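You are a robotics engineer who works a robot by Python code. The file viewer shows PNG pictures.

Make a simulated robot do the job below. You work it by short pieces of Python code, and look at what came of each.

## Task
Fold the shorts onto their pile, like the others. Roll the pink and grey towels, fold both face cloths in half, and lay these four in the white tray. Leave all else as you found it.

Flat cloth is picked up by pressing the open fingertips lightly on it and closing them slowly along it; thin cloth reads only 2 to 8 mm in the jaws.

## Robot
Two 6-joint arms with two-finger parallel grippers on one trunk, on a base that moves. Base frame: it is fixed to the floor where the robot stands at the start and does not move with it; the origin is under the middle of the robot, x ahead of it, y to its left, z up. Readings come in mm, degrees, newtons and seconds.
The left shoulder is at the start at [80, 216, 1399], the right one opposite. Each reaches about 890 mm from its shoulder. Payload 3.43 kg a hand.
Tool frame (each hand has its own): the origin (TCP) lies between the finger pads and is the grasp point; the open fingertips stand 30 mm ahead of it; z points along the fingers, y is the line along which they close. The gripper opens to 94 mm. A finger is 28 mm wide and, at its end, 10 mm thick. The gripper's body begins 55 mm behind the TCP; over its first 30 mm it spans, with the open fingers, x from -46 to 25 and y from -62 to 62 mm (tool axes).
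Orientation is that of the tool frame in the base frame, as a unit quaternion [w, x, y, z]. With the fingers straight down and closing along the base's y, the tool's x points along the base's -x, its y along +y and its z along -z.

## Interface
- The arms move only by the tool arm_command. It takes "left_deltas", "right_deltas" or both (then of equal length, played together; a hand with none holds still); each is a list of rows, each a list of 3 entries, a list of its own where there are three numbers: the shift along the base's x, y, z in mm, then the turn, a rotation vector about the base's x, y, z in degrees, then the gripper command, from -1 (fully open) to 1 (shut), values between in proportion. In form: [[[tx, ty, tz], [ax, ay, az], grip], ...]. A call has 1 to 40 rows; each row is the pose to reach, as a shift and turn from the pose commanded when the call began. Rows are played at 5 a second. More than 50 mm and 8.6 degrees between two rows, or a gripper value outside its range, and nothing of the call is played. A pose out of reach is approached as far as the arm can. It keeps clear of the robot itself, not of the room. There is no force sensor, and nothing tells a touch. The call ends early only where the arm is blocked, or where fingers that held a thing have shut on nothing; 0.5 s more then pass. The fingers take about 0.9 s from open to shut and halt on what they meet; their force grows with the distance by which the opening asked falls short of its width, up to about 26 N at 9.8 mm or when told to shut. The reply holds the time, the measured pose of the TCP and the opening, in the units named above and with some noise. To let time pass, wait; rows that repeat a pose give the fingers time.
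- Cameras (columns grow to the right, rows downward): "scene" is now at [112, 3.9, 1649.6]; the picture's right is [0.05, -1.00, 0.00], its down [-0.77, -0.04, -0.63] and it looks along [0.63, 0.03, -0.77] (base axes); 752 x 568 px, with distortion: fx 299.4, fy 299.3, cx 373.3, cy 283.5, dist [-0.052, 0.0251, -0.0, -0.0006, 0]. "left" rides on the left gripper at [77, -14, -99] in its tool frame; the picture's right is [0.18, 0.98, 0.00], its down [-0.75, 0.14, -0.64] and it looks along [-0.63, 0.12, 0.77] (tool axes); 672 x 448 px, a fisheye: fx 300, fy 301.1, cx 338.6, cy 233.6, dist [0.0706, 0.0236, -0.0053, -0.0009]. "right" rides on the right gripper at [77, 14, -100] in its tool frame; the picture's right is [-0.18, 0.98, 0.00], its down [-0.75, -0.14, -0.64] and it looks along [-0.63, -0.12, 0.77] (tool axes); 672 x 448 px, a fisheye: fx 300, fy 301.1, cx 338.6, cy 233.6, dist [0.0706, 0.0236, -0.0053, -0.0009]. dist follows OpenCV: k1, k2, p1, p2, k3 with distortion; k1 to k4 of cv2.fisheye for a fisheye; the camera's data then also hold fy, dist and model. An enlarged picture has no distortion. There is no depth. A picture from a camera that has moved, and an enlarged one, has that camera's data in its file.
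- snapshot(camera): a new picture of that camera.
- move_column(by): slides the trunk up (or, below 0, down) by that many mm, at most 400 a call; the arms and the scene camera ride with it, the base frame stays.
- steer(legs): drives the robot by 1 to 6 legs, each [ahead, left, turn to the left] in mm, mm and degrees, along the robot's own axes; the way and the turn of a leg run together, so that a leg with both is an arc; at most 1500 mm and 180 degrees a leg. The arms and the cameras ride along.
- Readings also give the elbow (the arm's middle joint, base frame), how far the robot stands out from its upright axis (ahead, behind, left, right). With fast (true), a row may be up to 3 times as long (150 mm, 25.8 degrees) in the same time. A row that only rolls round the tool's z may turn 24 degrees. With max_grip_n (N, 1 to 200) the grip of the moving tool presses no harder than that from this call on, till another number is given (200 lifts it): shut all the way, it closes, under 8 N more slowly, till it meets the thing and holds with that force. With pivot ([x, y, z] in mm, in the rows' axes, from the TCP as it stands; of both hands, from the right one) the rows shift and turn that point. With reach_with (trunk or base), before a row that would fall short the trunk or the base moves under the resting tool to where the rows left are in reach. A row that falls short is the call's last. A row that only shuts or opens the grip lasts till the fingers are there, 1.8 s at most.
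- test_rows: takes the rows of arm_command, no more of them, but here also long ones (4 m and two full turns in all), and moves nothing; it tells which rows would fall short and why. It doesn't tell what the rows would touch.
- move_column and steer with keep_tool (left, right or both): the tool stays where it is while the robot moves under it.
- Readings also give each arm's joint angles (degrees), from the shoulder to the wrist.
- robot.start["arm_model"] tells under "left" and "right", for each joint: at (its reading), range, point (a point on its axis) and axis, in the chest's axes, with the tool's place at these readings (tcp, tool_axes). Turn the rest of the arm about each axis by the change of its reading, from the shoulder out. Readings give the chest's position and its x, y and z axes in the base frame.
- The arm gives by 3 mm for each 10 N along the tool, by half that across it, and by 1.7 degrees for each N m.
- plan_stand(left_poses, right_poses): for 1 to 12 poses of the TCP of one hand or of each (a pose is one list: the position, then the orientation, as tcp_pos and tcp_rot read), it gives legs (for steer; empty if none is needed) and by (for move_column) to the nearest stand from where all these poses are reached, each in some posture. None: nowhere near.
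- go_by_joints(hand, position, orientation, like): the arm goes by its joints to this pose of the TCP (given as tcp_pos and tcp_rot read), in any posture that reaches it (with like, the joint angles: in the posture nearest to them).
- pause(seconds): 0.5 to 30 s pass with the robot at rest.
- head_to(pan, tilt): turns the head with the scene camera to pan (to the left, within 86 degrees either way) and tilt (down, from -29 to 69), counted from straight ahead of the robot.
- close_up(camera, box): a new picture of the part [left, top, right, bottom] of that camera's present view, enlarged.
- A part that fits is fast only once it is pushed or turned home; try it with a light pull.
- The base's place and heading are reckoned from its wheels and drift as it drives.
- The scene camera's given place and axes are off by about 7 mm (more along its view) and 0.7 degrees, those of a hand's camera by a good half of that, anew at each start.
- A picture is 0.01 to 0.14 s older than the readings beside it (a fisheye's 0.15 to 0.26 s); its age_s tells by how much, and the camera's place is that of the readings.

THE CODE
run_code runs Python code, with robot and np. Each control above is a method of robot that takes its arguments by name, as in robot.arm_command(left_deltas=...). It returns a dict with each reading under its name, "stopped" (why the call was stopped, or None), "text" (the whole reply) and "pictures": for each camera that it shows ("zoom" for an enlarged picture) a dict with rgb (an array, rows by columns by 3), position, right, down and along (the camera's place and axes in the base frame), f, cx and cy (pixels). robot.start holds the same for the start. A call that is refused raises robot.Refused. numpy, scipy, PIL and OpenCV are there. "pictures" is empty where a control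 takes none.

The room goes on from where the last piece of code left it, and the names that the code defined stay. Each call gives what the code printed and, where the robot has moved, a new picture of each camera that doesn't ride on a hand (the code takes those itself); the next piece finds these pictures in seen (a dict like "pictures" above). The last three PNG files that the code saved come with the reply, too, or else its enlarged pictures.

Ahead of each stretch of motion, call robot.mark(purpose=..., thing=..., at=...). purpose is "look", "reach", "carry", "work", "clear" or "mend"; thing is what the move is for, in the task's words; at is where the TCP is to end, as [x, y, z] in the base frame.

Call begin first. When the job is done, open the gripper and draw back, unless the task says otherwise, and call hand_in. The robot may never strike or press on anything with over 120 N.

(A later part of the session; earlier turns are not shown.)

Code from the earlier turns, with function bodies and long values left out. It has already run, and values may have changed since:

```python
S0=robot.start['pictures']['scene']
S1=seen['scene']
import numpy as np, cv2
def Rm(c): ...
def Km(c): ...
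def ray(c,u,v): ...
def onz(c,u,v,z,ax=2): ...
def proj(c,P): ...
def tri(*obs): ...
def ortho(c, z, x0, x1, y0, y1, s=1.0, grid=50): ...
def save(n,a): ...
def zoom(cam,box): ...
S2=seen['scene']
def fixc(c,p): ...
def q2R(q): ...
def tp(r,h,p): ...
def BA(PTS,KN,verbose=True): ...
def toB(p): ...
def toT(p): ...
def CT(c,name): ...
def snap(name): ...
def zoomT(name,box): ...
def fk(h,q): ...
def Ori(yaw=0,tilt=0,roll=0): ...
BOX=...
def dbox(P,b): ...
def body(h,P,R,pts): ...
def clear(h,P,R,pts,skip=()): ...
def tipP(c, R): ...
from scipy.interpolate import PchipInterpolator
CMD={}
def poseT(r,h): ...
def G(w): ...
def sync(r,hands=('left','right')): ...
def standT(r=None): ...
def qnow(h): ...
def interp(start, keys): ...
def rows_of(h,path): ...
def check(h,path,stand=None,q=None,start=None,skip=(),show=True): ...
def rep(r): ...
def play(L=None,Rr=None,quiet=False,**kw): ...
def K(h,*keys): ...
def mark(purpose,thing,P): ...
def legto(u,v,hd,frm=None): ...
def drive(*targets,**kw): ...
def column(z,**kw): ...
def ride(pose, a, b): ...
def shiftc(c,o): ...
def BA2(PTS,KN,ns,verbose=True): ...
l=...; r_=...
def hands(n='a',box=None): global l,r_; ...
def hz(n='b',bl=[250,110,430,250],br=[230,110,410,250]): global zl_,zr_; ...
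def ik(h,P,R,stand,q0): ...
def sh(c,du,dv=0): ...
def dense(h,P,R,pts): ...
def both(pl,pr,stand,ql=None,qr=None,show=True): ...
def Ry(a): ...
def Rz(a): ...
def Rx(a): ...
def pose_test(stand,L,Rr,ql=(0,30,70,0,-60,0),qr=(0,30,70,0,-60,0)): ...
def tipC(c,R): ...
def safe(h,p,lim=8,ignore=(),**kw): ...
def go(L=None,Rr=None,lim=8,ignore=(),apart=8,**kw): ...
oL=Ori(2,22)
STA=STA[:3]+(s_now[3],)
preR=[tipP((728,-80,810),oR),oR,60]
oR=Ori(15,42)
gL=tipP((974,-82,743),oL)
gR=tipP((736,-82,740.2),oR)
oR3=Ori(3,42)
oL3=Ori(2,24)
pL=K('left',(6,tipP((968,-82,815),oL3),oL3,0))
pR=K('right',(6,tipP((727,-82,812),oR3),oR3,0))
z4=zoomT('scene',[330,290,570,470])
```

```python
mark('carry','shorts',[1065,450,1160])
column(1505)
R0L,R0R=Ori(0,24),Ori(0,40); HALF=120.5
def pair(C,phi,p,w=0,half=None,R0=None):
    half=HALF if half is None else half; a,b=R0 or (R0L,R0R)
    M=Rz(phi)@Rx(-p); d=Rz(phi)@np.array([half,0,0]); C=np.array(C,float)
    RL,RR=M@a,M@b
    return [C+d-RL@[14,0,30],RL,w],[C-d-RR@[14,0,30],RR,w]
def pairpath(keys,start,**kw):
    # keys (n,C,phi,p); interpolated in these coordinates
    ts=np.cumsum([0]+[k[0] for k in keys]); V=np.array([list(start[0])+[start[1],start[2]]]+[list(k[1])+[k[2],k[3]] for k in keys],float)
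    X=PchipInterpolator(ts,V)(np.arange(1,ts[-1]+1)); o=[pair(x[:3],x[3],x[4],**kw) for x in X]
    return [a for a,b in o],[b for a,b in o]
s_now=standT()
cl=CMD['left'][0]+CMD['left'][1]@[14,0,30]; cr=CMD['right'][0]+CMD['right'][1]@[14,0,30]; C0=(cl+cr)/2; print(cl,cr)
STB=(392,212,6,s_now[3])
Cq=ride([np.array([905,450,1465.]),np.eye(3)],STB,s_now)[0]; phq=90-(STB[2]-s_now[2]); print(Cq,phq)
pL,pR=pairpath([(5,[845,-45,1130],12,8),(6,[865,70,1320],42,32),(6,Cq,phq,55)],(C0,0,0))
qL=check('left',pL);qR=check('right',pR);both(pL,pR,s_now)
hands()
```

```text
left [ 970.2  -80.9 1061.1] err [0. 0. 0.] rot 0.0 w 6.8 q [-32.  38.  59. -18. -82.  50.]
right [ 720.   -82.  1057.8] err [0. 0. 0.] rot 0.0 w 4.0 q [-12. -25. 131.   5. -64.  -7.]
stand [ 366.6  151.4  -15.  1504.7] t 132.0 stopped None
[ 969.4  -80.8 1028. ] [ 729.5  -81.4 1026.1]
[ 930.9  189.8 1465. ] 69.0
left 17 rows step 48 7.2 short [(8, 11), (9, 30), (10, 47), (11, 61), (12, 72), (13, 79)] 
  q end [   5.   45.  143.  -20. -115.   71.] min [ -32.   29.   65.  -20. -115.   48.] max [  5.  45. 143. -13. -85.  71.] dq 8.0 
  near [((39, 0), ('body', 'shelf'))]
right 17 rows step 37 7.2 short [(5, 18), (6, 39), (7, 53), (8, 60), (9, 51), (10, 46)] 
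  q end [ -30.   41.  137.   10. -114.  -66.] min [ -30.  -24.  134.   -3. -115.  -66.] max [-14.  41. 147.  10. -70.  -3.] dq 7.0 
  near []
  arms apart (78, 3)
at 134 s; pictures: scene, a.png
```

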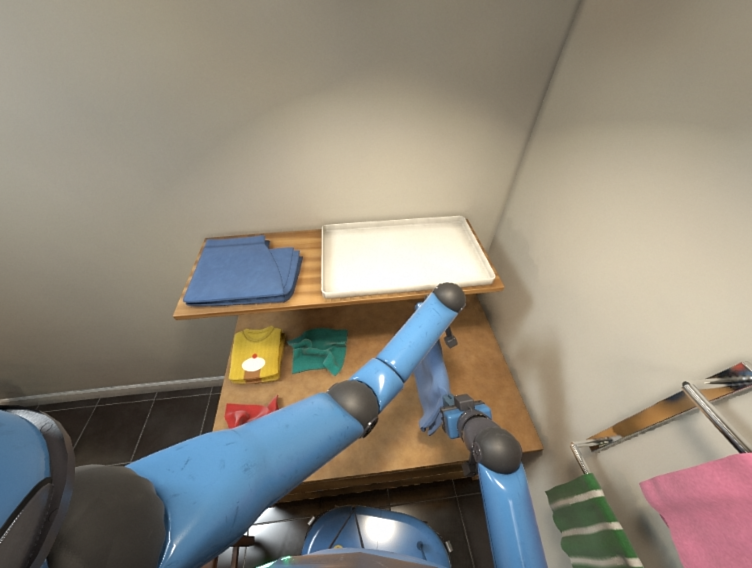

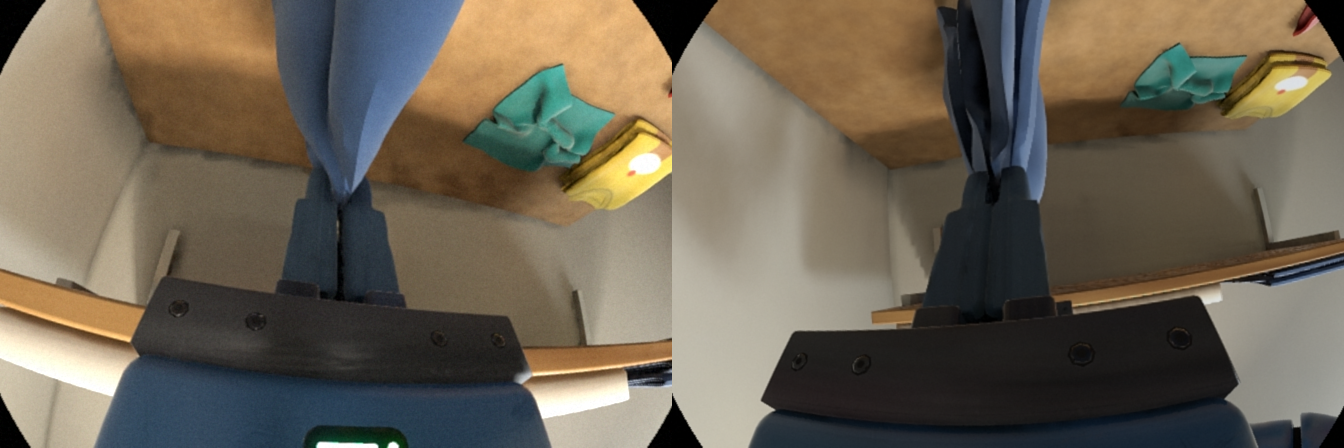

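```python
Cq=ride([np.array([915,450,1462.]),np.eye(3)],STB,s_now)[0]; print(Cq)
pL,pR=pairpath([(5,[862,-20,1085],28,22),(5,[880,90,1200],55,52),(7,Cq,phq,76)],(C0,0,0))
qL=check('left',pL);qR=check('right',pR);both(pL,pR,s_now)
for a,b in zip(pL,pR): print((a[0]+a[1]@[14,0,30]).round(),(b[0]+b[1]@[14,0,30]).round())
Cs=(np.array([915,450,1462.]),90,76)
lL,lR=pairpath([(9,[1298,450,1455],90,72),(3,[1298,450,1420],90,68),(4,[1240,450,1340],90,66),(5,[1150,450,1252],90,70),(6,[1062,450,1168],90,76)],Cs)
st0=pair(*Cs)
check('left',lL,STB,qL,st0[0]);check('right',lR,STB,qR,st0[1]);both(lL,lR,STB,qL,qR)
```

```text
[ 940.2  186.2 1462. ]
left 17 rows step 46 8.9 short [(13, 6), (14, 18), (15, 21), (16, 13)] 
  q end [  6.  28. 147. -13. -99.  85.] min [-30.  -1.  68. -16. -99.  51.] max [  6.  34. 147. -13. -80.  88.] dq 9.0 
  near [((29, 0), ('body', 'shelf')), ((39, 1), ('body', 'tray'))]
right 17 rows step 46 8.9 short [] 
  q end [-32.  28. 141.   3. -90. -82.] min [-32. -23. 132.   1. -90. -82.] max [-12.  28. 145.   4. -68.  -9.] dq 8.0 
  near []
  arms apart (92, 0)
[ 971.  -61. 1034.] [ 732.  -85. 1034.]
[ 972.  -38. 1044.] [ 736.  -86. 1044.]
[ 972.  -14. 1056.] [ 741.  -84. 1056.]
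[ 970.   11. 1070.] [ 748.  -81. 1070.]
[ 968.   37. 1085.] [ 756.  -77. 1085.]
[ 965.   66. 1102.] [ 765.  -68. 1102.]
[ 960.   99. 1123.] [ 776.  -56. 1123.]
[ 955.  133. 1147.] [ 788.  -40. 1147.]
[ 951.  164. 1173.] [ 800.  -24. 1173.]
[ 949.  189. 1200.] [ 811.   -9. 1200.]
[ 949.  209. 1230.] [ 822.    5. 1230.]
[ 951.  228. 1262.] [ 834.   18. 1262.]
[ 954.  246. 1297.] [ 846.   30. 1297.]
[ 959.  262. 1335.] [ 859.   42. 1335.]
[ 965.  276. 1375.] [ 872.   54. 1375.]
[ 973.  289. 1417.] [ 885.   64. 1417.]
[ 983.  299. 1462.] [ 897.   74. 1462.]
left 27 rows step 72 1.6 short [] 
  q end [  2.   9. 101. -29. -36. 112.] min [ -1.   9.  50. -29. -90.  88.] max [  3.  67. 135. -15. -36. 112.] dq 13.0 
  near [((35, 23), ('body', 'pile')), ((35, 25), ('body', 'shelf'))]
right 27 rows step 72 1.6 short [] 
  q end [ -19.   12.   95.   30.  -31. -110.] min [ -25.   12.   46.   10.  -83. -110.] max [-10.  68. 129.  35. -31. -84.] dq 12.0 
  near [((19, 25), ('cam', 'tray')), ((22, 25), ('body', 'shelf')), ((25, 23), ('body', 'tray')), ((25, 24), ('body', 'pile'))]
  arms apart (101, 26)
at 134 s; pictures: none, as the robot has not moved
```

```python
Cq=ride([np.array([985,420,1462.]),np.eye(3)],STB,s_now)[0]; print(Cq)
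pL,pR=pairpath([(6,[862,-25,1090],28,22),(5,[888,55,1215],55,50),(5,[935,105,1410],66,68),(3,Cq,phq,72)],(C0,0,0))
qL=check('left',pL);qR=check('right',pR);both(pL,pR,s_now)
for a,b in list(zip(pL,pR))[10:]: print((a[0]+a[1]@[14,0,30]).round(),(b[0]+b[1]@[14,0,30]).round())
```

```text
[ 994.8  133.1 1462. ]
left 19 rows step 45 8.6 short [] 
  q end [ -2.  34. 136. -20. -96.  86.] min [-31.   5.  66. -24. -99.  50.] max [ -2.  35. 143. -13. -83.  89.] dq 8.0 
  near [((28, 0), ('body', 'shelf')), ((40, 2), ('body', 'tray'))]
right 19 rows step 45 8.6 short [] 
  q end [-20.  33. 132.  15. -89. -82.] min [-20. -24. 132.   2. -93. -82.] max [-12.  33. 147.  15. -68.  -8.] dq 7.0 
  near []
  arms apart (90, 0)
[ 957.  154. 1215.] [ 819.  -44. 1215.]
[ 959.  169. 1251.] [ 831.  -36. 1251.]
[ 962.  182. 1294.] [ 844.  -28. 1294.]
[ 968.  193. 1339.] [ 857.  -21. 1339.]
[ 975.  204. 1380.] [ 871.  -13. 1380.]
[ 984.  215. 1410.] [ 886.   -5. 1410.]
[ 998.  226. 1432.] [ 904.    3. 1432.]
[1016.  236. 1450.] [ 927.   12. 1450.]
[1038.  246. 1462.] [ 952.   21. 1462.]
at 134 s; pictures: none, as the robot has not moved
```

```python
pL,pR=pairpath([(7,[862,-25,1090],28,22),(6,[888,55,1215],55,50),(6,[935,105,1415],66,68),(3,Cq+[0,0,6],phq,72)],(C0,0,0))
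mark('carry','shorts',[1062,330,1168]); go(pL,pR)
hands(); 
```

```text
left 22 rows step 37 7.2 short [] 
  q end [ -2.  35. 135. -20. -97.  86.] min [ -31.    5.   65.  -24. -100.   50.] max [ -2.  35. 143. -13. -83.  89.] dq 6.0 
  near [((28, 0), ('body', 'shelf')), ((40, 2), ('body', 'tray'))]
right 22 rows step 38 7.2 short [] 
  q end [-20.  34. 132.  15. -90. -82.] min [-20. -24. 131.   2. -94. -82.] max [-12.  34. 147.  15. -68.  -7.] dq 6.0 
  near []
  arms apart (90, 0)
right hand would fall short: row 16, 17 (row 16: joint 3 at its end (1 is at the shoulder); short by 10.0 mm and 1.0 degrees; another posture of the arm reaches the last pose; with reach_with the robot looks for a place from which the rows are in reach)
NOT PLAYED
Traceback (most recent call last):
  File "code69", line 3, in <module>
    mark('carry','shorts',[1062,330,1168]); go(pL,pR)
                                            ~~^^^^^^^
  File "code59", line 20, in go
    if not ok: print('NOT PLAYED'); raise SystemExit
                                    ^^^^^^^^^^^^^^^^
SystemExit
at 134 s; pictures: scene
```

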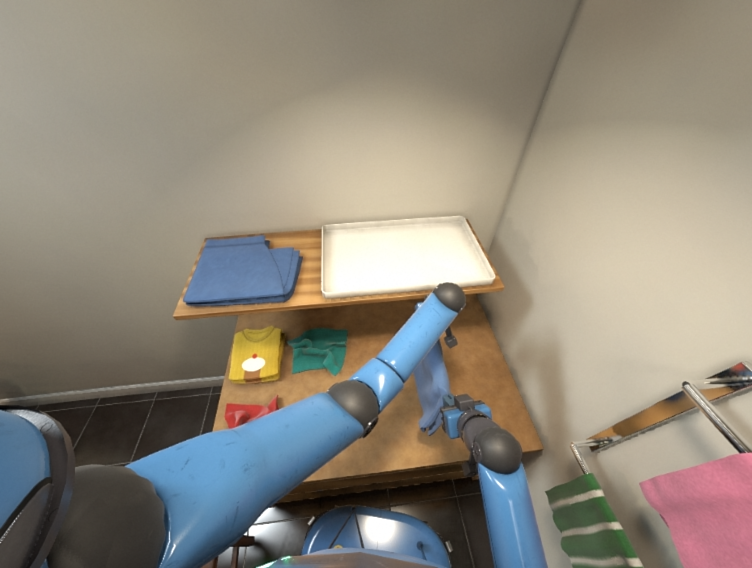

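```python
pL,pR=pairpath([(7,[868,-25,1088],32,20),(6,[915,50,1210],66,46),(6,[950,95,1415],72,66),(3,Cq+[0,0,6],phq+2,72)],(C0,0,0))
go(pL,pR)
hands(); 
```

```text
left 22 rows step 38 8.4 short [] 
  q end [ -3.  35. 136. -24. -98.  86.] min [ -31.   10.   65.  -35. -102.   50.] max [ -3.  35. 140. -15. -83.  95.] dq 6.0 
  near [((27, 0), ('body', 'shelf')), ((38, 2), ('body', 'tray'))]
right 22 rows step 38 8.4 short [] 
  q end [-19.  35. 131.  18. -90. -83.] min [-19. -24. 131.   3. -94. -84.] max [ -4.  35. 138.  30. -68.  -7.] dq 8.0 
  near []
  arms apart (90, 0)
left [1006.8  260.1 1478.5] err [2.4 2.3 0.3] rot 0.2 w 6.5 q [ -3.  35. 136. -23. -98.  86.]
right [ 925.3   23.5 1477.7] err [ 1.3  2.6 -0.2] rot 0.4 w 4.0 q [-19.  35. 131.  18. -90. -82.]
stand [ 368.2  153.3  -15.  1504.7] t 139.3 stopped None
at 140 s; pictures: scene, a.png
```

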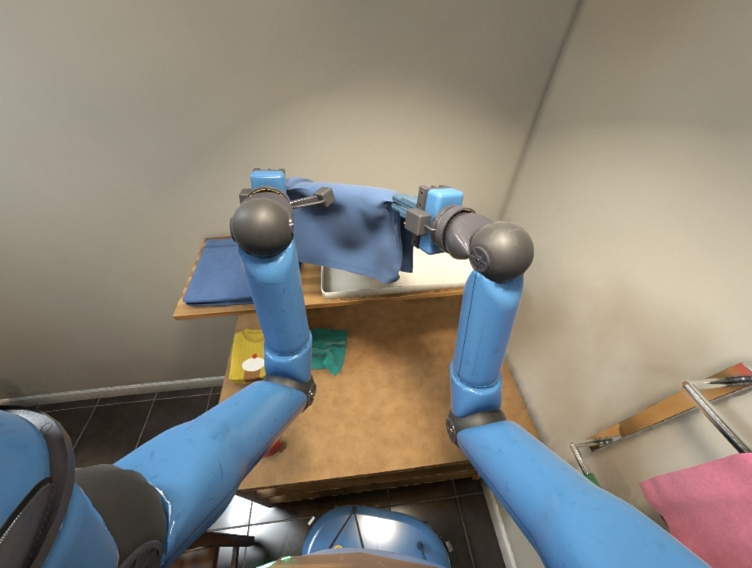

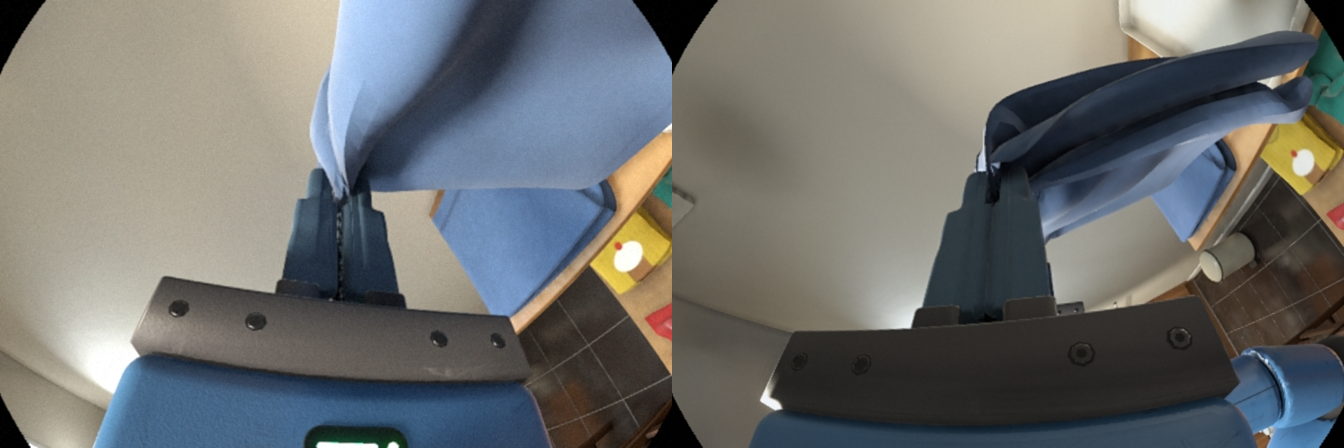

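```python
drive((392,212,5))
hands(); s_=snap('scene'); save('b',zoomT('scene',[220,130,520,350]))
```

```text
left [ 955.1  525.8 1478.9] err [0. 0. 0.] rot 0.0 w 6.5 q [ -3.  35. 136. -24. -98.  86.]
right [ 958.   276.2 1478. ] err [0. 0. 0.] rot 0.0 w 4.0 q [-19.  35. 131.  18. -90. -82.]
stand [ 389.5  211.4    4.4 1504.7] t 143.8 stopped None
at 146 s; pictures: scene, a.png, b.png
```

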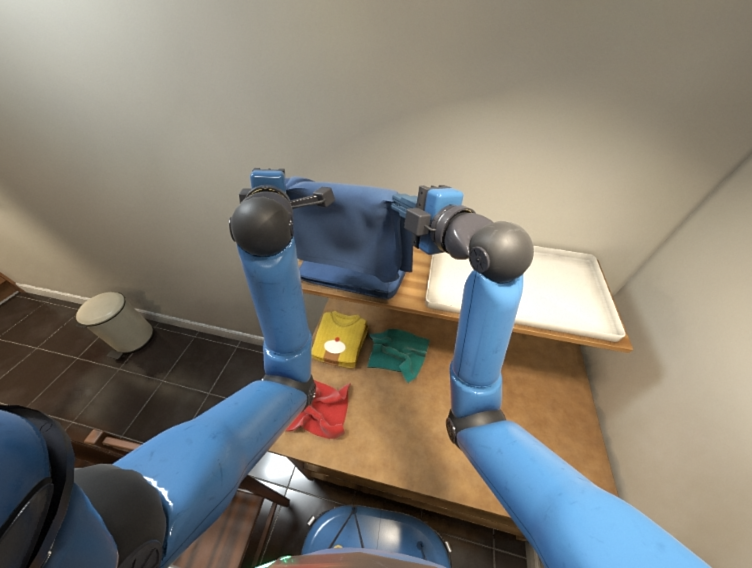

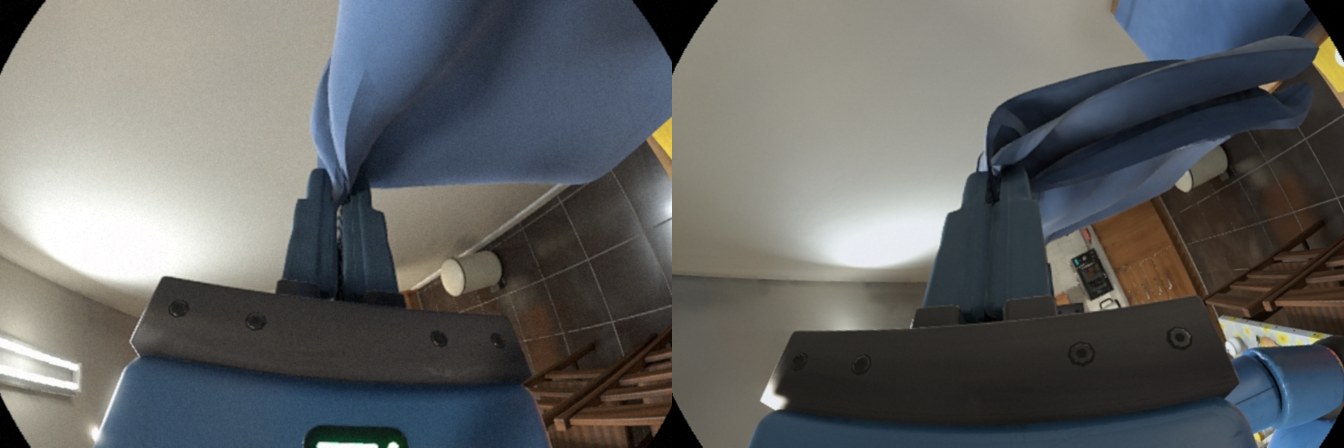

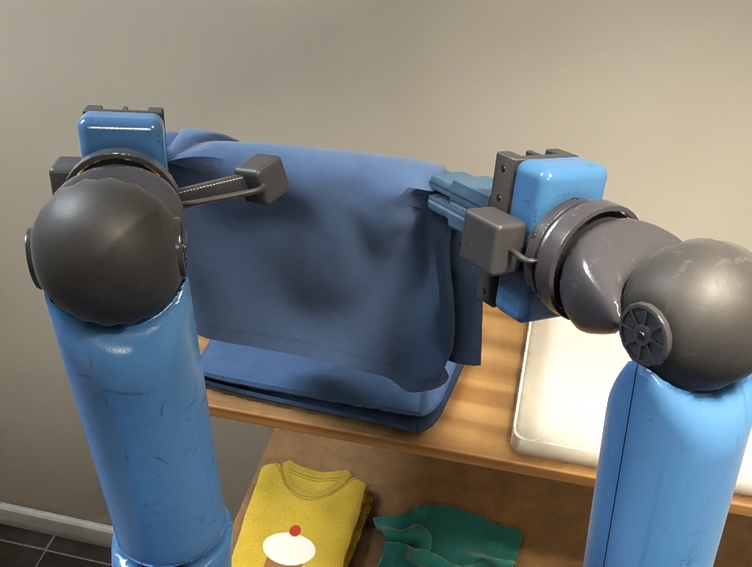

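```python
zs=zoomT('scene',[270,220,450,320]); save('a',zs)
zr=zoomT('right',[500,0,672,150]); save('b',zr)
save('o',np.vstack([ortho(s_,1116,950,1400,-350,700,s=1.0),ortho(s_,742,620,1150,-350,700,s=1.0)]))
print(onz(l,600,178,985+15,0))
```

```text
[1000.   572.9 1148. ]
at 148 s; pictures: a.png, b.png, o.png
```

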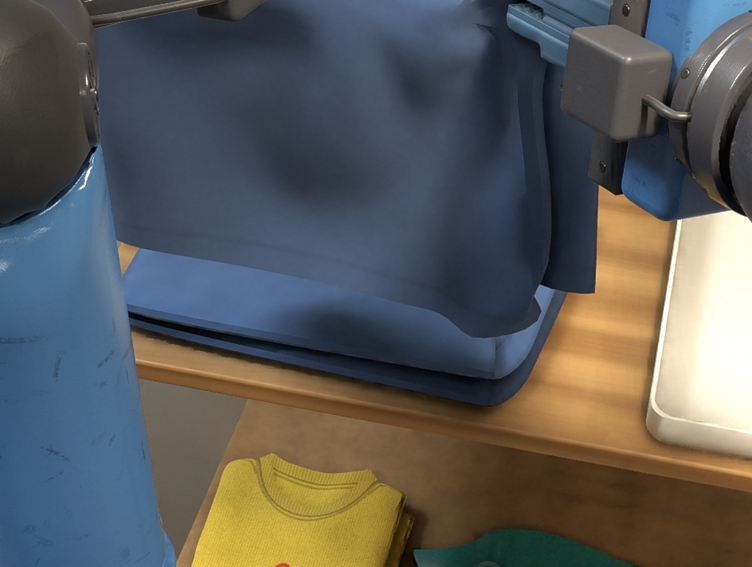

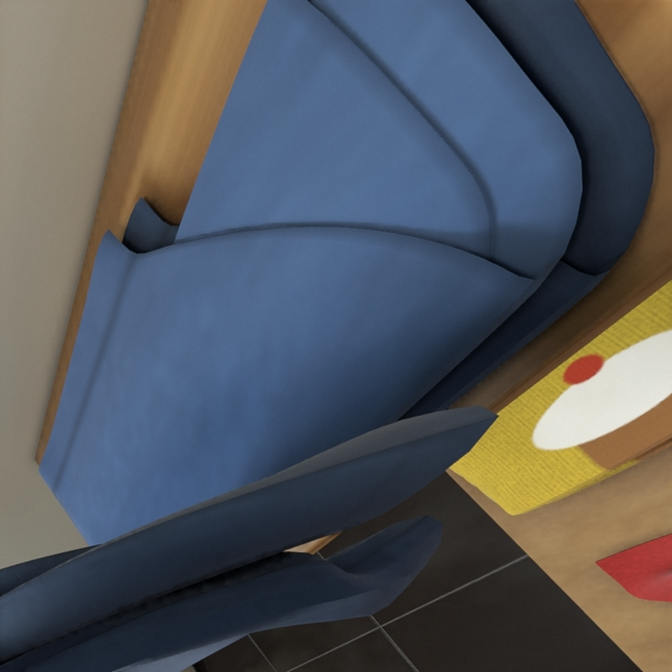

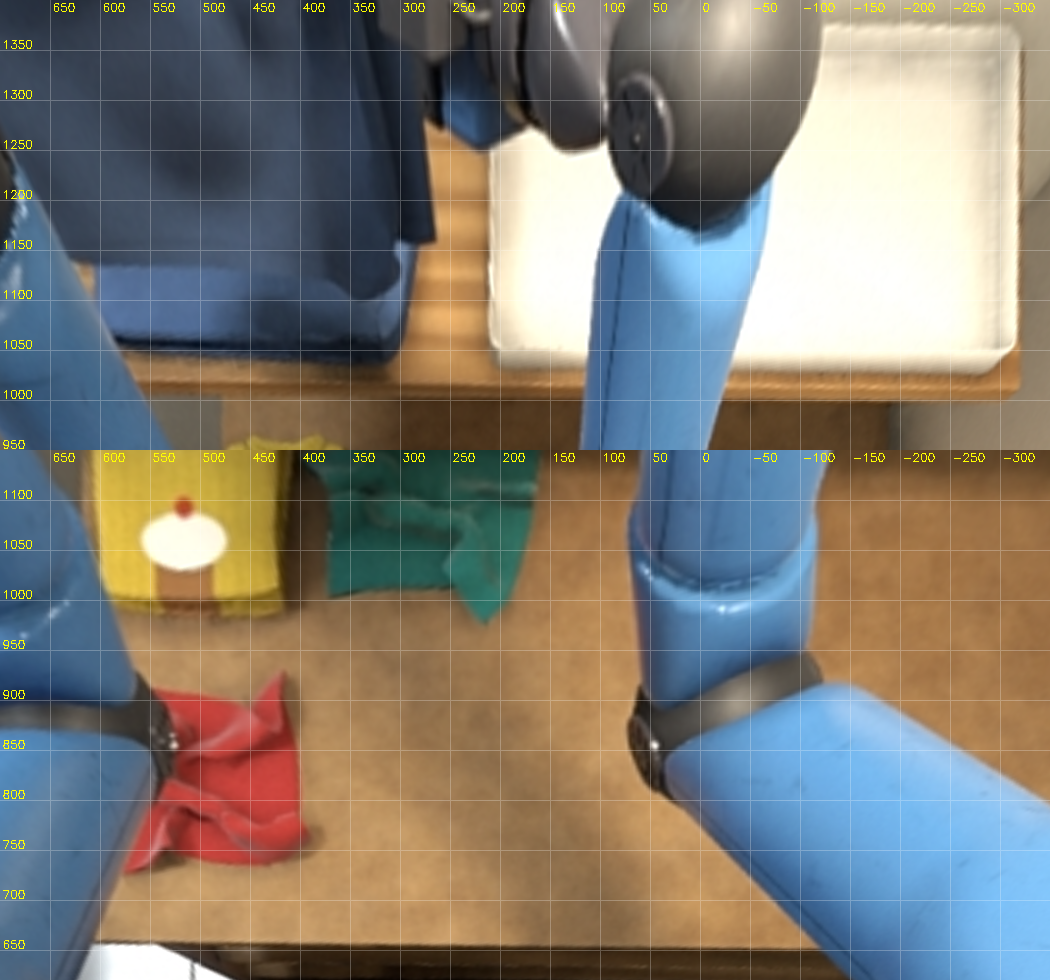

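```python
for n,p in dict(waistR=(107,231),waistL=(38,463),foldR=(534,278)).items(): print(n,onz(zr,*p,1139))
print('foldR tri',tri((zr,534,278),(zs,496,365)))
print('waist corner',tri((zs,595,293),(zr,498,415)))
print('hem corner',tri((zs,540,318),(zr,438,522)),tri((zs,490,338),(zr,370,613)))
cl=CMD['left'][0]+CMD['left'][1]@[14,0,30]; cr=CMD['right'][0]+CMD['right'][1]@[14,0,30]; print(cl,cr)
for u in (985,1000,1015): print(u,onz(l,600,178,u,0),onz(zs,118,241,u,0),onz(zr,38,463,1139))
print(onz(zr,137,0,1116),onz(zr,36,463,1116))
```

```text
waistR [1309.9  398.5 1139. ]
waistL [1321.4  586.7 1139. ]
foldR [1042.7  316.  1139. ]
foldR tri (array([1039.7,  311.8, 1151.2]), [1.7, 1.7])
waist corner (array([ 970.3,  252.8, 1303.1]), [0.4, 0.4])
hem corner (array([ 958.6,  279.2, 1290. ]), [0.2, 0.2]) (array([ 943.3,  304.4, 1287.8]), [2.3, 2.3])
[ 986.6  525.6 1468.7] [ 988.3  285.2 1468.2]
985 [ 985.   545.2 1208. ] [ 985.   532.  1268.9] [1321.4  586.7 1139. ]
1000 [1000.   572.9 1148. ] [1000.   541.3 1253.1] [1321.4  586.7 1139. ]
1015 [1015.   600.6 1088. ] [1015.   550.6 1237.4] [1321.4  586.7 1139. ]
[1366.9  334.7 1116. ] [1352.8  619.6 1116. ]
at 148 s; pictures: none, as the robot has not moved
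```

```python
C0=(cl+cr)/2
def pairpath2(keys,start):
    # keys (n,C,phi,p,leanL,leanR)
    ts=np.cumsum([0]+[k[0] for k in keys]); V=np.array([list(start[0])+list(start[1:])]+[list(k[1])+list(k[2:]) for k in keys],float)
    X=PchipInterpolator(ts,V)(np.arange(1,ts[-1]+1)); o=[pair(x[:3],x[3],x[4],R0=(Ori(0,x[5]),Ori(0,x[6]))) for x in X]
    return [a for a,b in o],[b for a,b in o]
vc=452
lL,lR=pairpath2([(8,[1230,vc-6,1438],89,76,21,35),(4,[1310,vc,1392],88,78,19,32),(3,[1294,vc,1356],88,76,19,32),(2,[1270,vc,1324],88,74,20,34)],(C0,90.4,72,24,40))
check('left',lL);check('right',lR)
print(robot.test_rows(left_deltas=rows_of('left',lL),right_deltas=rows_of('right',lR))['text'])
```

```text
left 17 rows step 37 1.3 short [] 
  q end [  3.  50.  63. -17. -39. 101.] min [ -2.  37.  51. -21. -92.  88.] max [  3.  61. 129. -16. -34. 103.] dq 9.0 
  near []
right 17 rows step 37 1.7 short [] 
  q end [ -16.   52.   57.   22.  -35. -102.] min [ -18.   37.   45.   18.  -85. -104.] max [-16.  63. 124.  22. -29. -85.] dq 9.0 
  near []
every row is in reach
at 148 s; pictures: scene
```

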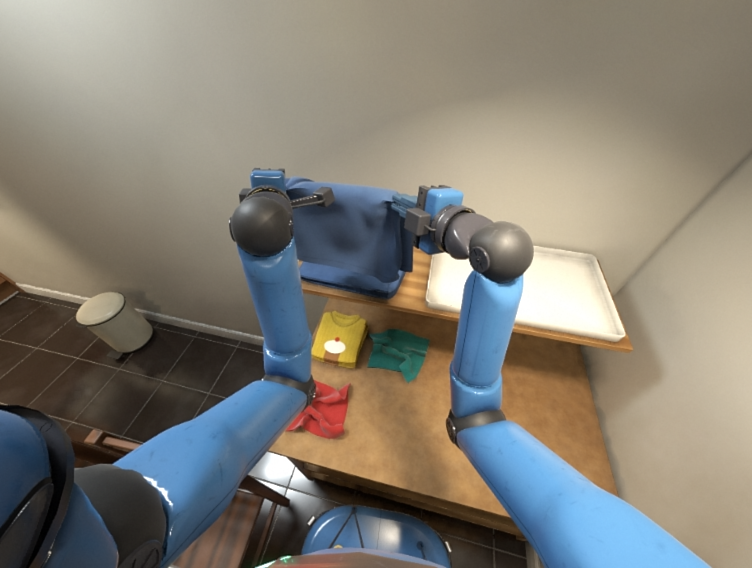

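```python
lL,lR=pairpath2([(8,[1230,vc-6,1442],89,76,21,35),(5,[1314,vc,1408],89,78,19,32)],(C0,90.4,72,24,40))
mark('carry','shorts',[1060,330,1168]); go(lL,lR)
hands(); zs=zoomT('scene',[250,160,450,310]); save('b',zs)
zr=zoomT('right',[400,0,672,220]); save('c',zr)
```

```text
left 13 rows step 39 1.0 short [] 
  q end [  3.  62.  50. -19. -35. 104.] min [ -1.  36.  50. -21. -92.  88.] max [  3.  62. 129. -16. -35. 104.] dq 7.0 
  near []
right 13 rows step 38 1.4 short [] 
  q end [ -15.   66.   42.   24.  -30. -107.] min [ -18.   37.   42.   17.  -85. -107.] max [-15.  66. 123.  24. -30. -85.] dq 7.0 
  near []
  arms apart (101, 0)
left [1284.7  573.1 1414.1] err [ 0.8 -3.4 -0.7] rot 0.4 w 6.5 q [  3.  62.  50. -19. -36. 104.]
right [1280.6  325.6 1413.9] err [ 0.9 -2.4 -0.9] rot 0.4 w 4.0 q [ -15.   66.   42.   24.  -31. -107.]
stand [ 390.5  209.4    4.3 1504.7] t 151.3 stopped None
at 153 s; pictures: scene, a.png, b.png, c.png
```

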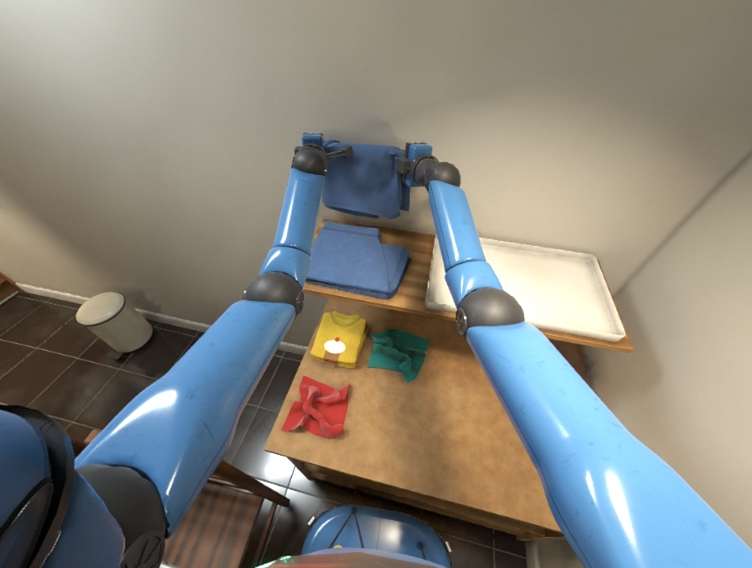

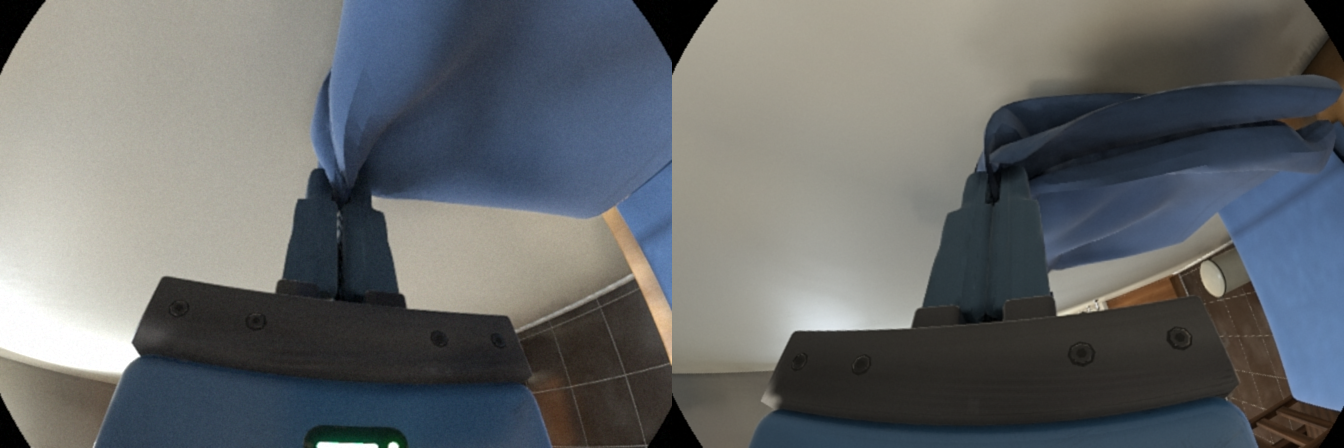

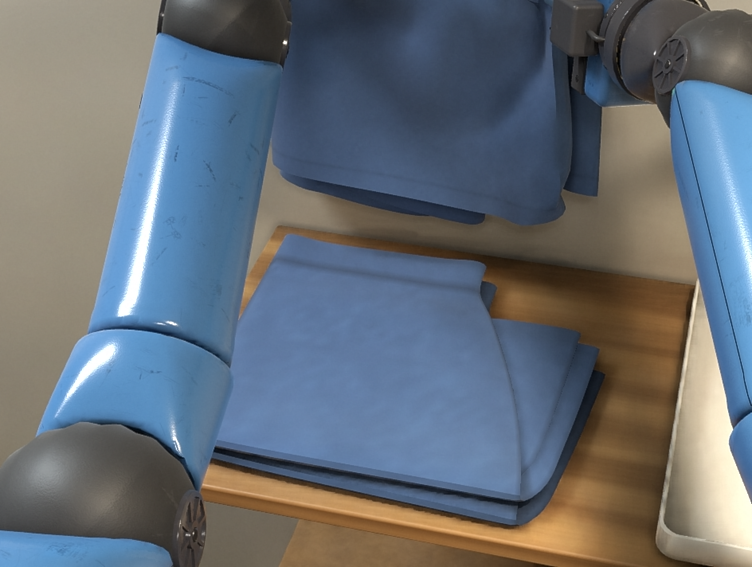

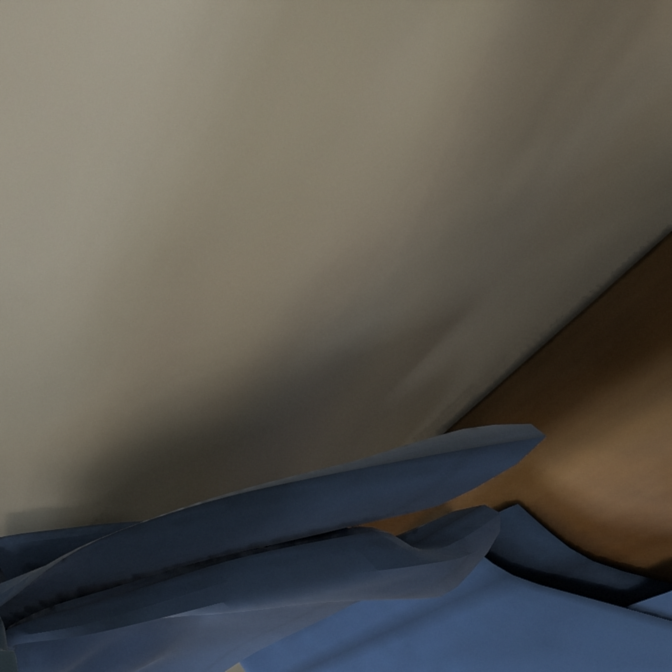

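```python
print('hem',tri((zs,598,195),(zr,545,436)),tri((zs,563,212),(zr,498,520)))
for u in (1295,1310,1325): print(u,onz(zs,483,222,u,0),onz(zs,290,181,u,0),onz(zs,275,163,u-25,0))
print(onz(zs,486,263,1139),onz(zs,286,237,1139),onz(zs,520,497,1139),onz(zs,278,226,1116))
```

```text
hem (array([1284.1,  299.4, 1246.4]), [0.2, 0.2]) (array([1275.2,  325.7, 1231.8]), [0.4, 0.4])
1295 [1295.   396.9 1197.2] [1295.   570.6 1212.8] [1270.   571.4 1246.4]
1310 [1310.   400.  1186.3] [1310.   577.  1202.3] [1285.   577.9 1236.1]
1325 [1325.   403.1 1175.4] [1325.   583.4 1191.7] [1300.   584.5 1225.9]
[1313.9  397.3 1139. ] [1310.7  588.8 1139. ] [1043.5  314.  1139. ] [1355.3  615.2 1116. ]
at 153 s; pictures: none, as the robot has not moved
```

```python
BOX['tray']=([1030,-320,1116],[1345,215,1150]); BOX['pile']=([1040,275,1116],[1320,592,1141]); BOX['back']=([1353,-2000,0],[1500,3000,2500])
vc=455
lL,lR=pairpath2([(3,[1322,vc,1362],89,76,19,32),(2,[1301,vc,1340],89,74,19,32),(2,[1287,vc,1314],89,72,19,33),(3,[1247,vc,1300],89,70,20,34),(4,[1185,vc,1258],89,70,21,36),(4,[1120,vc,1208],89,73,22,37),(4,[1068,vc,1167],88.5,78,22,37)],([1314,452,1408],89,78,19,32))
mark('carry','shorts',lR[-1][0]); go(lL,lR)
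hands(); zs=zoomT('scene',[270,200,450,335]); save('b',zs)
```

```text
left 22 rows step 22 1.5 short [] 
  q end [  7.   9.  99. -20. -30. 105.] min [  3.   9.  43. -22. -48.  98.] max [  7.  63.  99. -16. -30. 107.] dq 5.0 
  near [((26, 20), ('body', 'shelf')), ((27, 18), ('body', 'pile'))]
right 22 rows step 22 1.5 short [] 
  q end [ -24.   13.   92.   17.  -26. -100.] min [ -24.   13.   29.   17.  -42. -115.] max [-15.  68.  92.  32. -23. -98.] dq 7.0 
  near [((14, 20), ('cam', 'tray')), ((19, 18), ('body', 'pile')), ((19, 20), ('body', 'shelf'))]
  arms apart (101, 0)
left [1038.6  575.7 1174.9] err [-0.3 -2.4  1. ] rot 0.3 w 6.5 q [  6.   9.  99. -20. -31. 105.]
right [1033.2  326.3 1173.9] err [ 0.2 -2.2  0.2] rot 0.3 w 4.0 q [ -24.   13.   92.   18.  -26. -100.]
stand [ 389.3  209.4    4.3 1504.8] t 157.8 stopped None
at 158 s; pictures: scene, a.png, b.png
```

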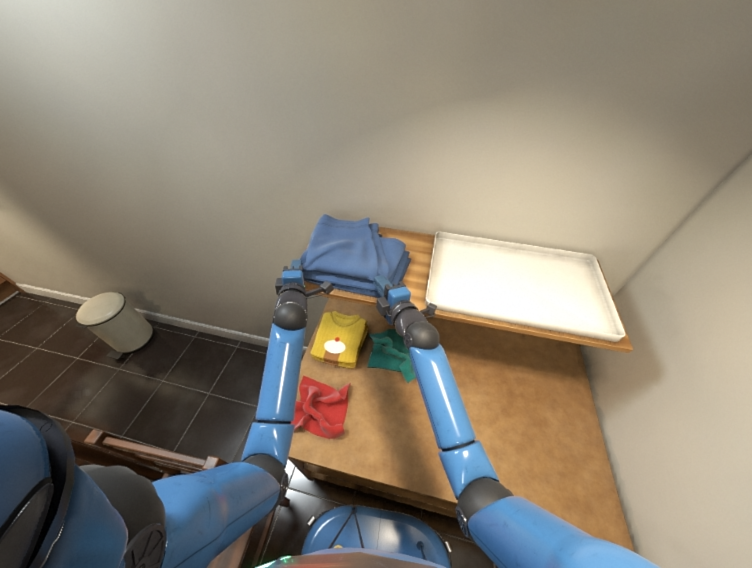

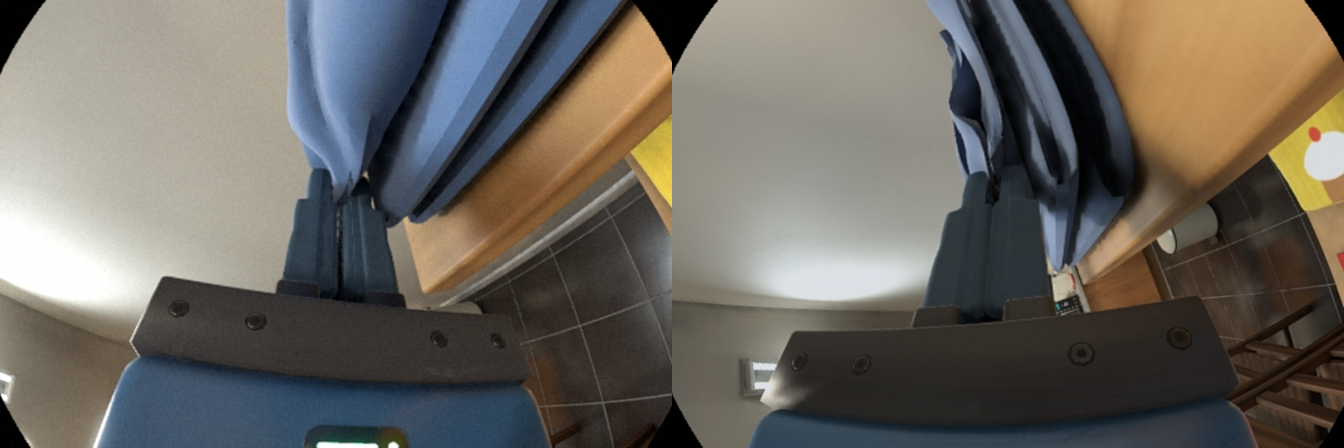

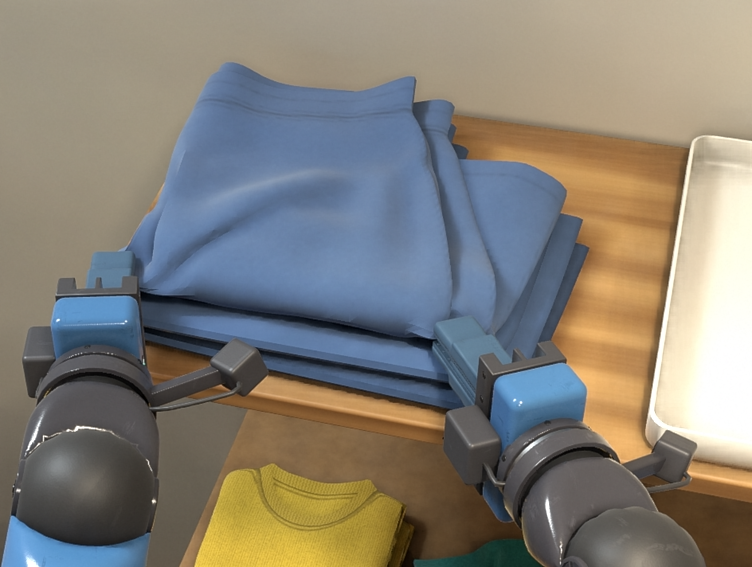

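```python
save('o',np.hstack([ortho(zs,1158,980,1380,230,660,s=1.4),ortho(zs,1139,980,1380,230,660,s=1.4)]))
```

```text
at 158 s; pictures: o.png
```

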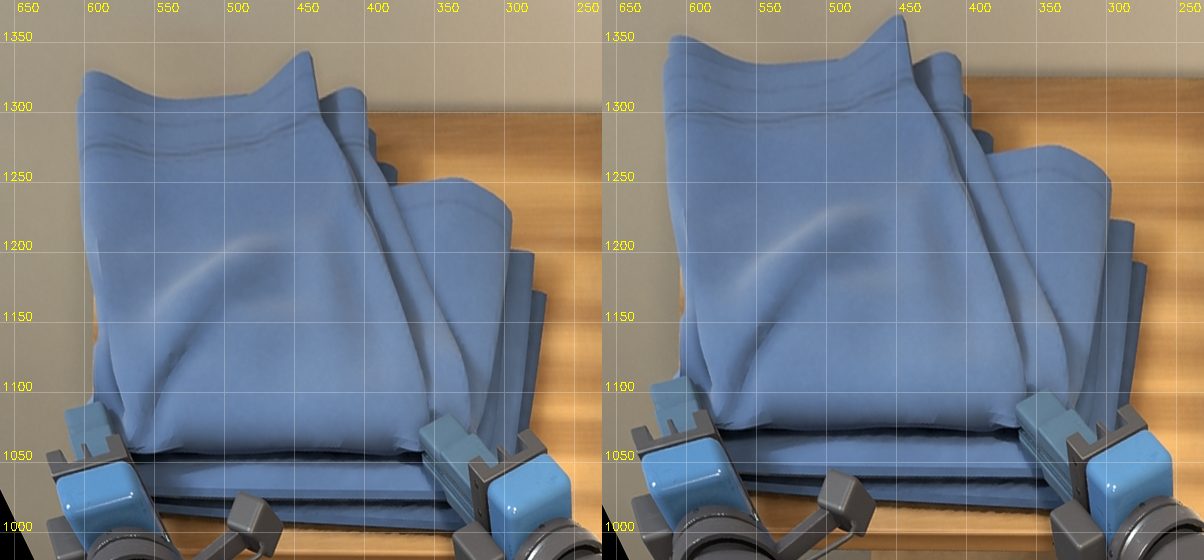

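```python
def outp(h):
    P,R,_=CMD[h]; P1=P+[-8,0,0]; ax=R[:,2]
    return K(h,(2,P1,None,0),(1,P1+[0,0,3],None,21),(1,None,None,21),(3,P1+[0,0,3]-42*ax,None,22),(3,P1+[-25,0,10]-85*ax,None,40))
pL=outp('left'); pR=outp('right')
mark('clear','shorts',pR[-1][0]); go(pL,pR)
hands(); zs=zoomT('scene',[270,200,450,335]); save('b',zs)
```

```text
left 10 rows step 26 0.0 short [] 
  q end [  5.  -8. 122. -19. -38. 103.] min [  5.  -8. 100. -20. -38. 103.] max [  7.   8. 122. -19. -31. 104.] dq 5.0 
  near [((37, 0), ('body', 'shelf'))]
right 10 rows step 25 0.0 short [] 
  q end [-25.  -3. 116.  12. -33. -94.] min [-25.  -3.  92.  12. -33. -99.] max [-24.  13. 116.  17. -26. -94.] dq 5.0 
  near [((30, 0), ('body', 'shelf')), ((31, 0), ('cam', 'tray'))]
  arms apart (105, 0)
left [ 927.6  546.7 1201.1] err [-0.3 -1.5  0.8] rot 0.4 w 40.6 q [  4.  -8. 122. -19. -38. 103.]
right [ 932.   277.4 1197.8] err [-0.3 -1.7 -0. ] rot 0.2 w 40.6 q [-25.  -3. 116.  13. -34. -94.]
stand [ 388.6  209.     4.3 1504.7] t 161.1 stopped None
at 161 s; pictures: scene, a.png, b.png
```

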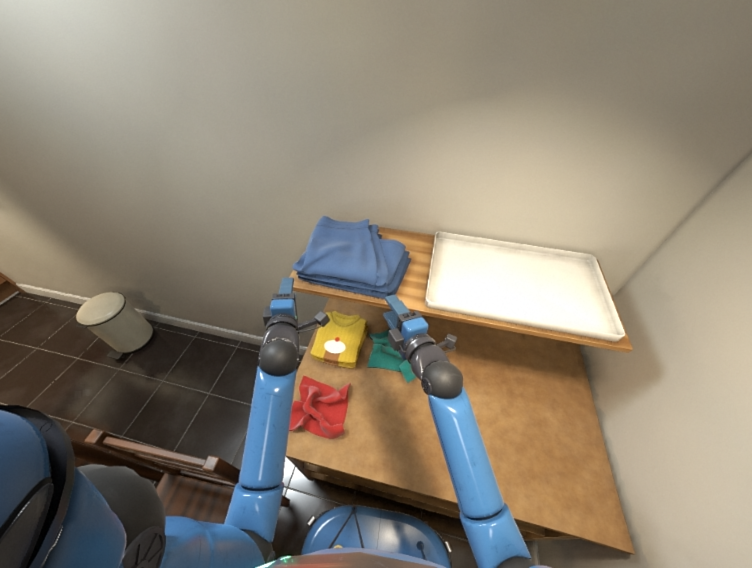

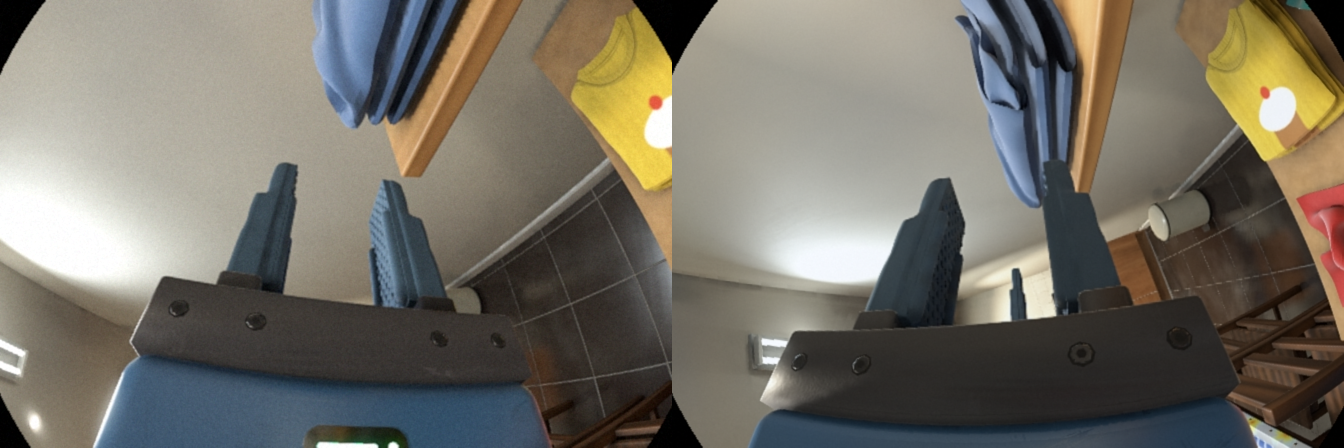

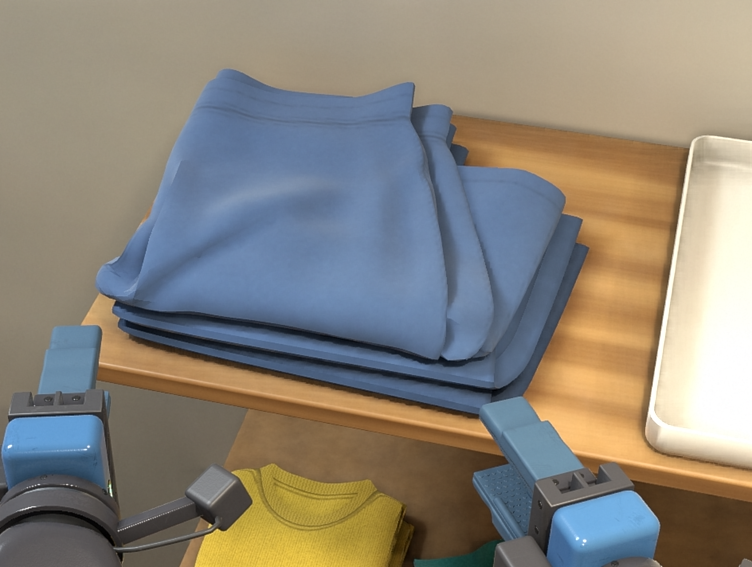

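```python
s0=CT(S0,'scene'); s1=CT(S1,'scene'); s2=CT(S2,'scene')
print('pink far top',tri((s0,565,211),(s1,70,351),(s2,598,239)),'near top',tri((s0,657,328),(s1,221,361),(s2,703,373)))
print('pink near bottom',tri((s0,567,395),(s1,256,441),(s2,594,433)))
print('pink far bottom',[onz(s0,518,291,v,1) for v in (-350,-370)])
print('bracket',tri((s0,583,167),(s1,47,308),(s2,619,195)),'low rail end',tri((s0,489,295),(s1,124,462),(s2,511,320)))
def Oz(z,x):
    z=np.array(z,float); z/=np.linalg.norm(z); x=np.array(x,float); x-=z*(x@z); x/=np.linalg.norm(x); return np.stack([x,np.cross(z,x),z],1)
def Odir(yaw,down=0,spin=0):
    # fingers point to bearing yaw, 'down' degrees below level; spin 0 = camera up, about the tool's z
    return Rz(yaw)@Ry(down)@Rx(spin)@Oz([1,0,0],[0,0,1])
BOX['wall']=([-2000,-700,0],[2000,-452,2500]); BOX['rail1']=([-400,-455,1312],[635,-358,1338]); BOX['rail2']=([-400,-455,700],[635,-348,1022]); BOX['towels']=([-200,-400,1100],[565,-350,1338])
STP=(330,110,-62,1505)
gl=[np.array([550,-358,1125.]),Odir(-165)]; gr=[np.array([300,-358,1125.]),Odir(-15)]
q=pose_test(STP,gl,gr,(0,30,70,-90,-90,-90),(0,30,70,90,-90,90))
q=pose_test(STP,gl,gr,(0,30,70,-90,-90,90),(0,30,70,90,-90,-90))
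print(qnow('left'),qnow('right'))
```

```text
pink far top (array([ 559.8, -394. , 1318.3]), [1.2, 1.3, 0.3]) near top (array([ 292.9, -384.2, 1331.3]), [1.7, 0.6, 1.7])
pink near bottom (array([ 285.1, -374.9, 1110.6]), [2.1, 2.5, 1.4])
pink far bottom [array([ 508.3, -350. , 1139.2]), array([ 530.7, -370. , 1109.2])]
bracket (array([ 661.4, -467.1, 1347.7]), [1.2, 3.5, 2.4]) low rail end (array([ 629.5, -373.3,  965.3]), [0.8, 2.8, 2.7])
  left [  -3.  124.    2.   87. -115. -172.] 758.1 [(39, 'body', 'towels'), (39, 'fore', 'wall')]
  right [ 45. -16. 109.  90. -92.  93.] 0.0 [(-19, 'body', 'towels'), (48, 'body', 'wall')]
  arms apart (181, 0)
  left [  11.  124.    2. -164. -115.  130.] 993.7 [(39, 'body', 'towels'), (48, 'body', 'wall')]
  right [  45.  -16.  109.   90.  -92. -172.] 332.2 [(-19, 'body', 'towels'), (48, 'body', 'wall')]
  arms apart (181, 0)
[4.4, -7.8, 122.5, -19.3, -37.5, 103.0] [-24.6, -3.0, 116.2, 12.6, -33.6, -94.2]
at 161 s; pictures: none, as the robot has not moved
```

```python
def _mk(h):
    q0=np.array([0,0,90,0,0,0.]); p,R,pts,ax=fk(h,q0); return dict(p=p,R=R,pts=pts,ax=ax)
AZ={h:_mk(h) for h in('left','right')}
for h in AZ: print(h,AZ[h]['pts'],AZ[h]['ax'].round(2),AZ[h]['R'].round(2),AZ[h]['p'])
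```

```text
left [[  79.6  215.5  102.1]
 [  79.7  215.5    0.2]
 [ 116.7  215.5 -362.2]
 [ 218.4  215.5 -399.2]
 [ 434.3  215.5 -399.1]
 [ 504.3  215.5 -399.1]] [[-0. -0.  1.]
 [-0. -1. -0.]
 [-0. -1. -0.]
 [-1.  0. -0.]
 [-0. -1. -0.]
 [-1.  0. -0.]] [[ 0.  0.  1.]
 [ 0.  1. -0.]
 [-1.  0.  0.]] [ 639.3  215.5 -399. ]
right [[  79.6 -215.7  102.1]
 [  79.7 -215.7    0.2]
 [ 116.8 -215.7 -362.2]
 [ 218.4 -215.7 -399.2]
 [ 434.3 -215.7 -399.1]
 [ 504.3 -215.7 -399.1]] [[ 0.  0. -1.]
 [ 0. -1. -0.]
 [ 0. -1. -0.]
 [ 1.  0.  0.]
 [ 0. -1. -0.]
 [ 1.  0.  0.]] [[ 0. -0.  1.]
 [ 0.  1.  0.]
 [-1.  0.  0.]] [ 639.3 -215.7 -399. ]
at 161 s; pictures: none, as the robot has not moved
```

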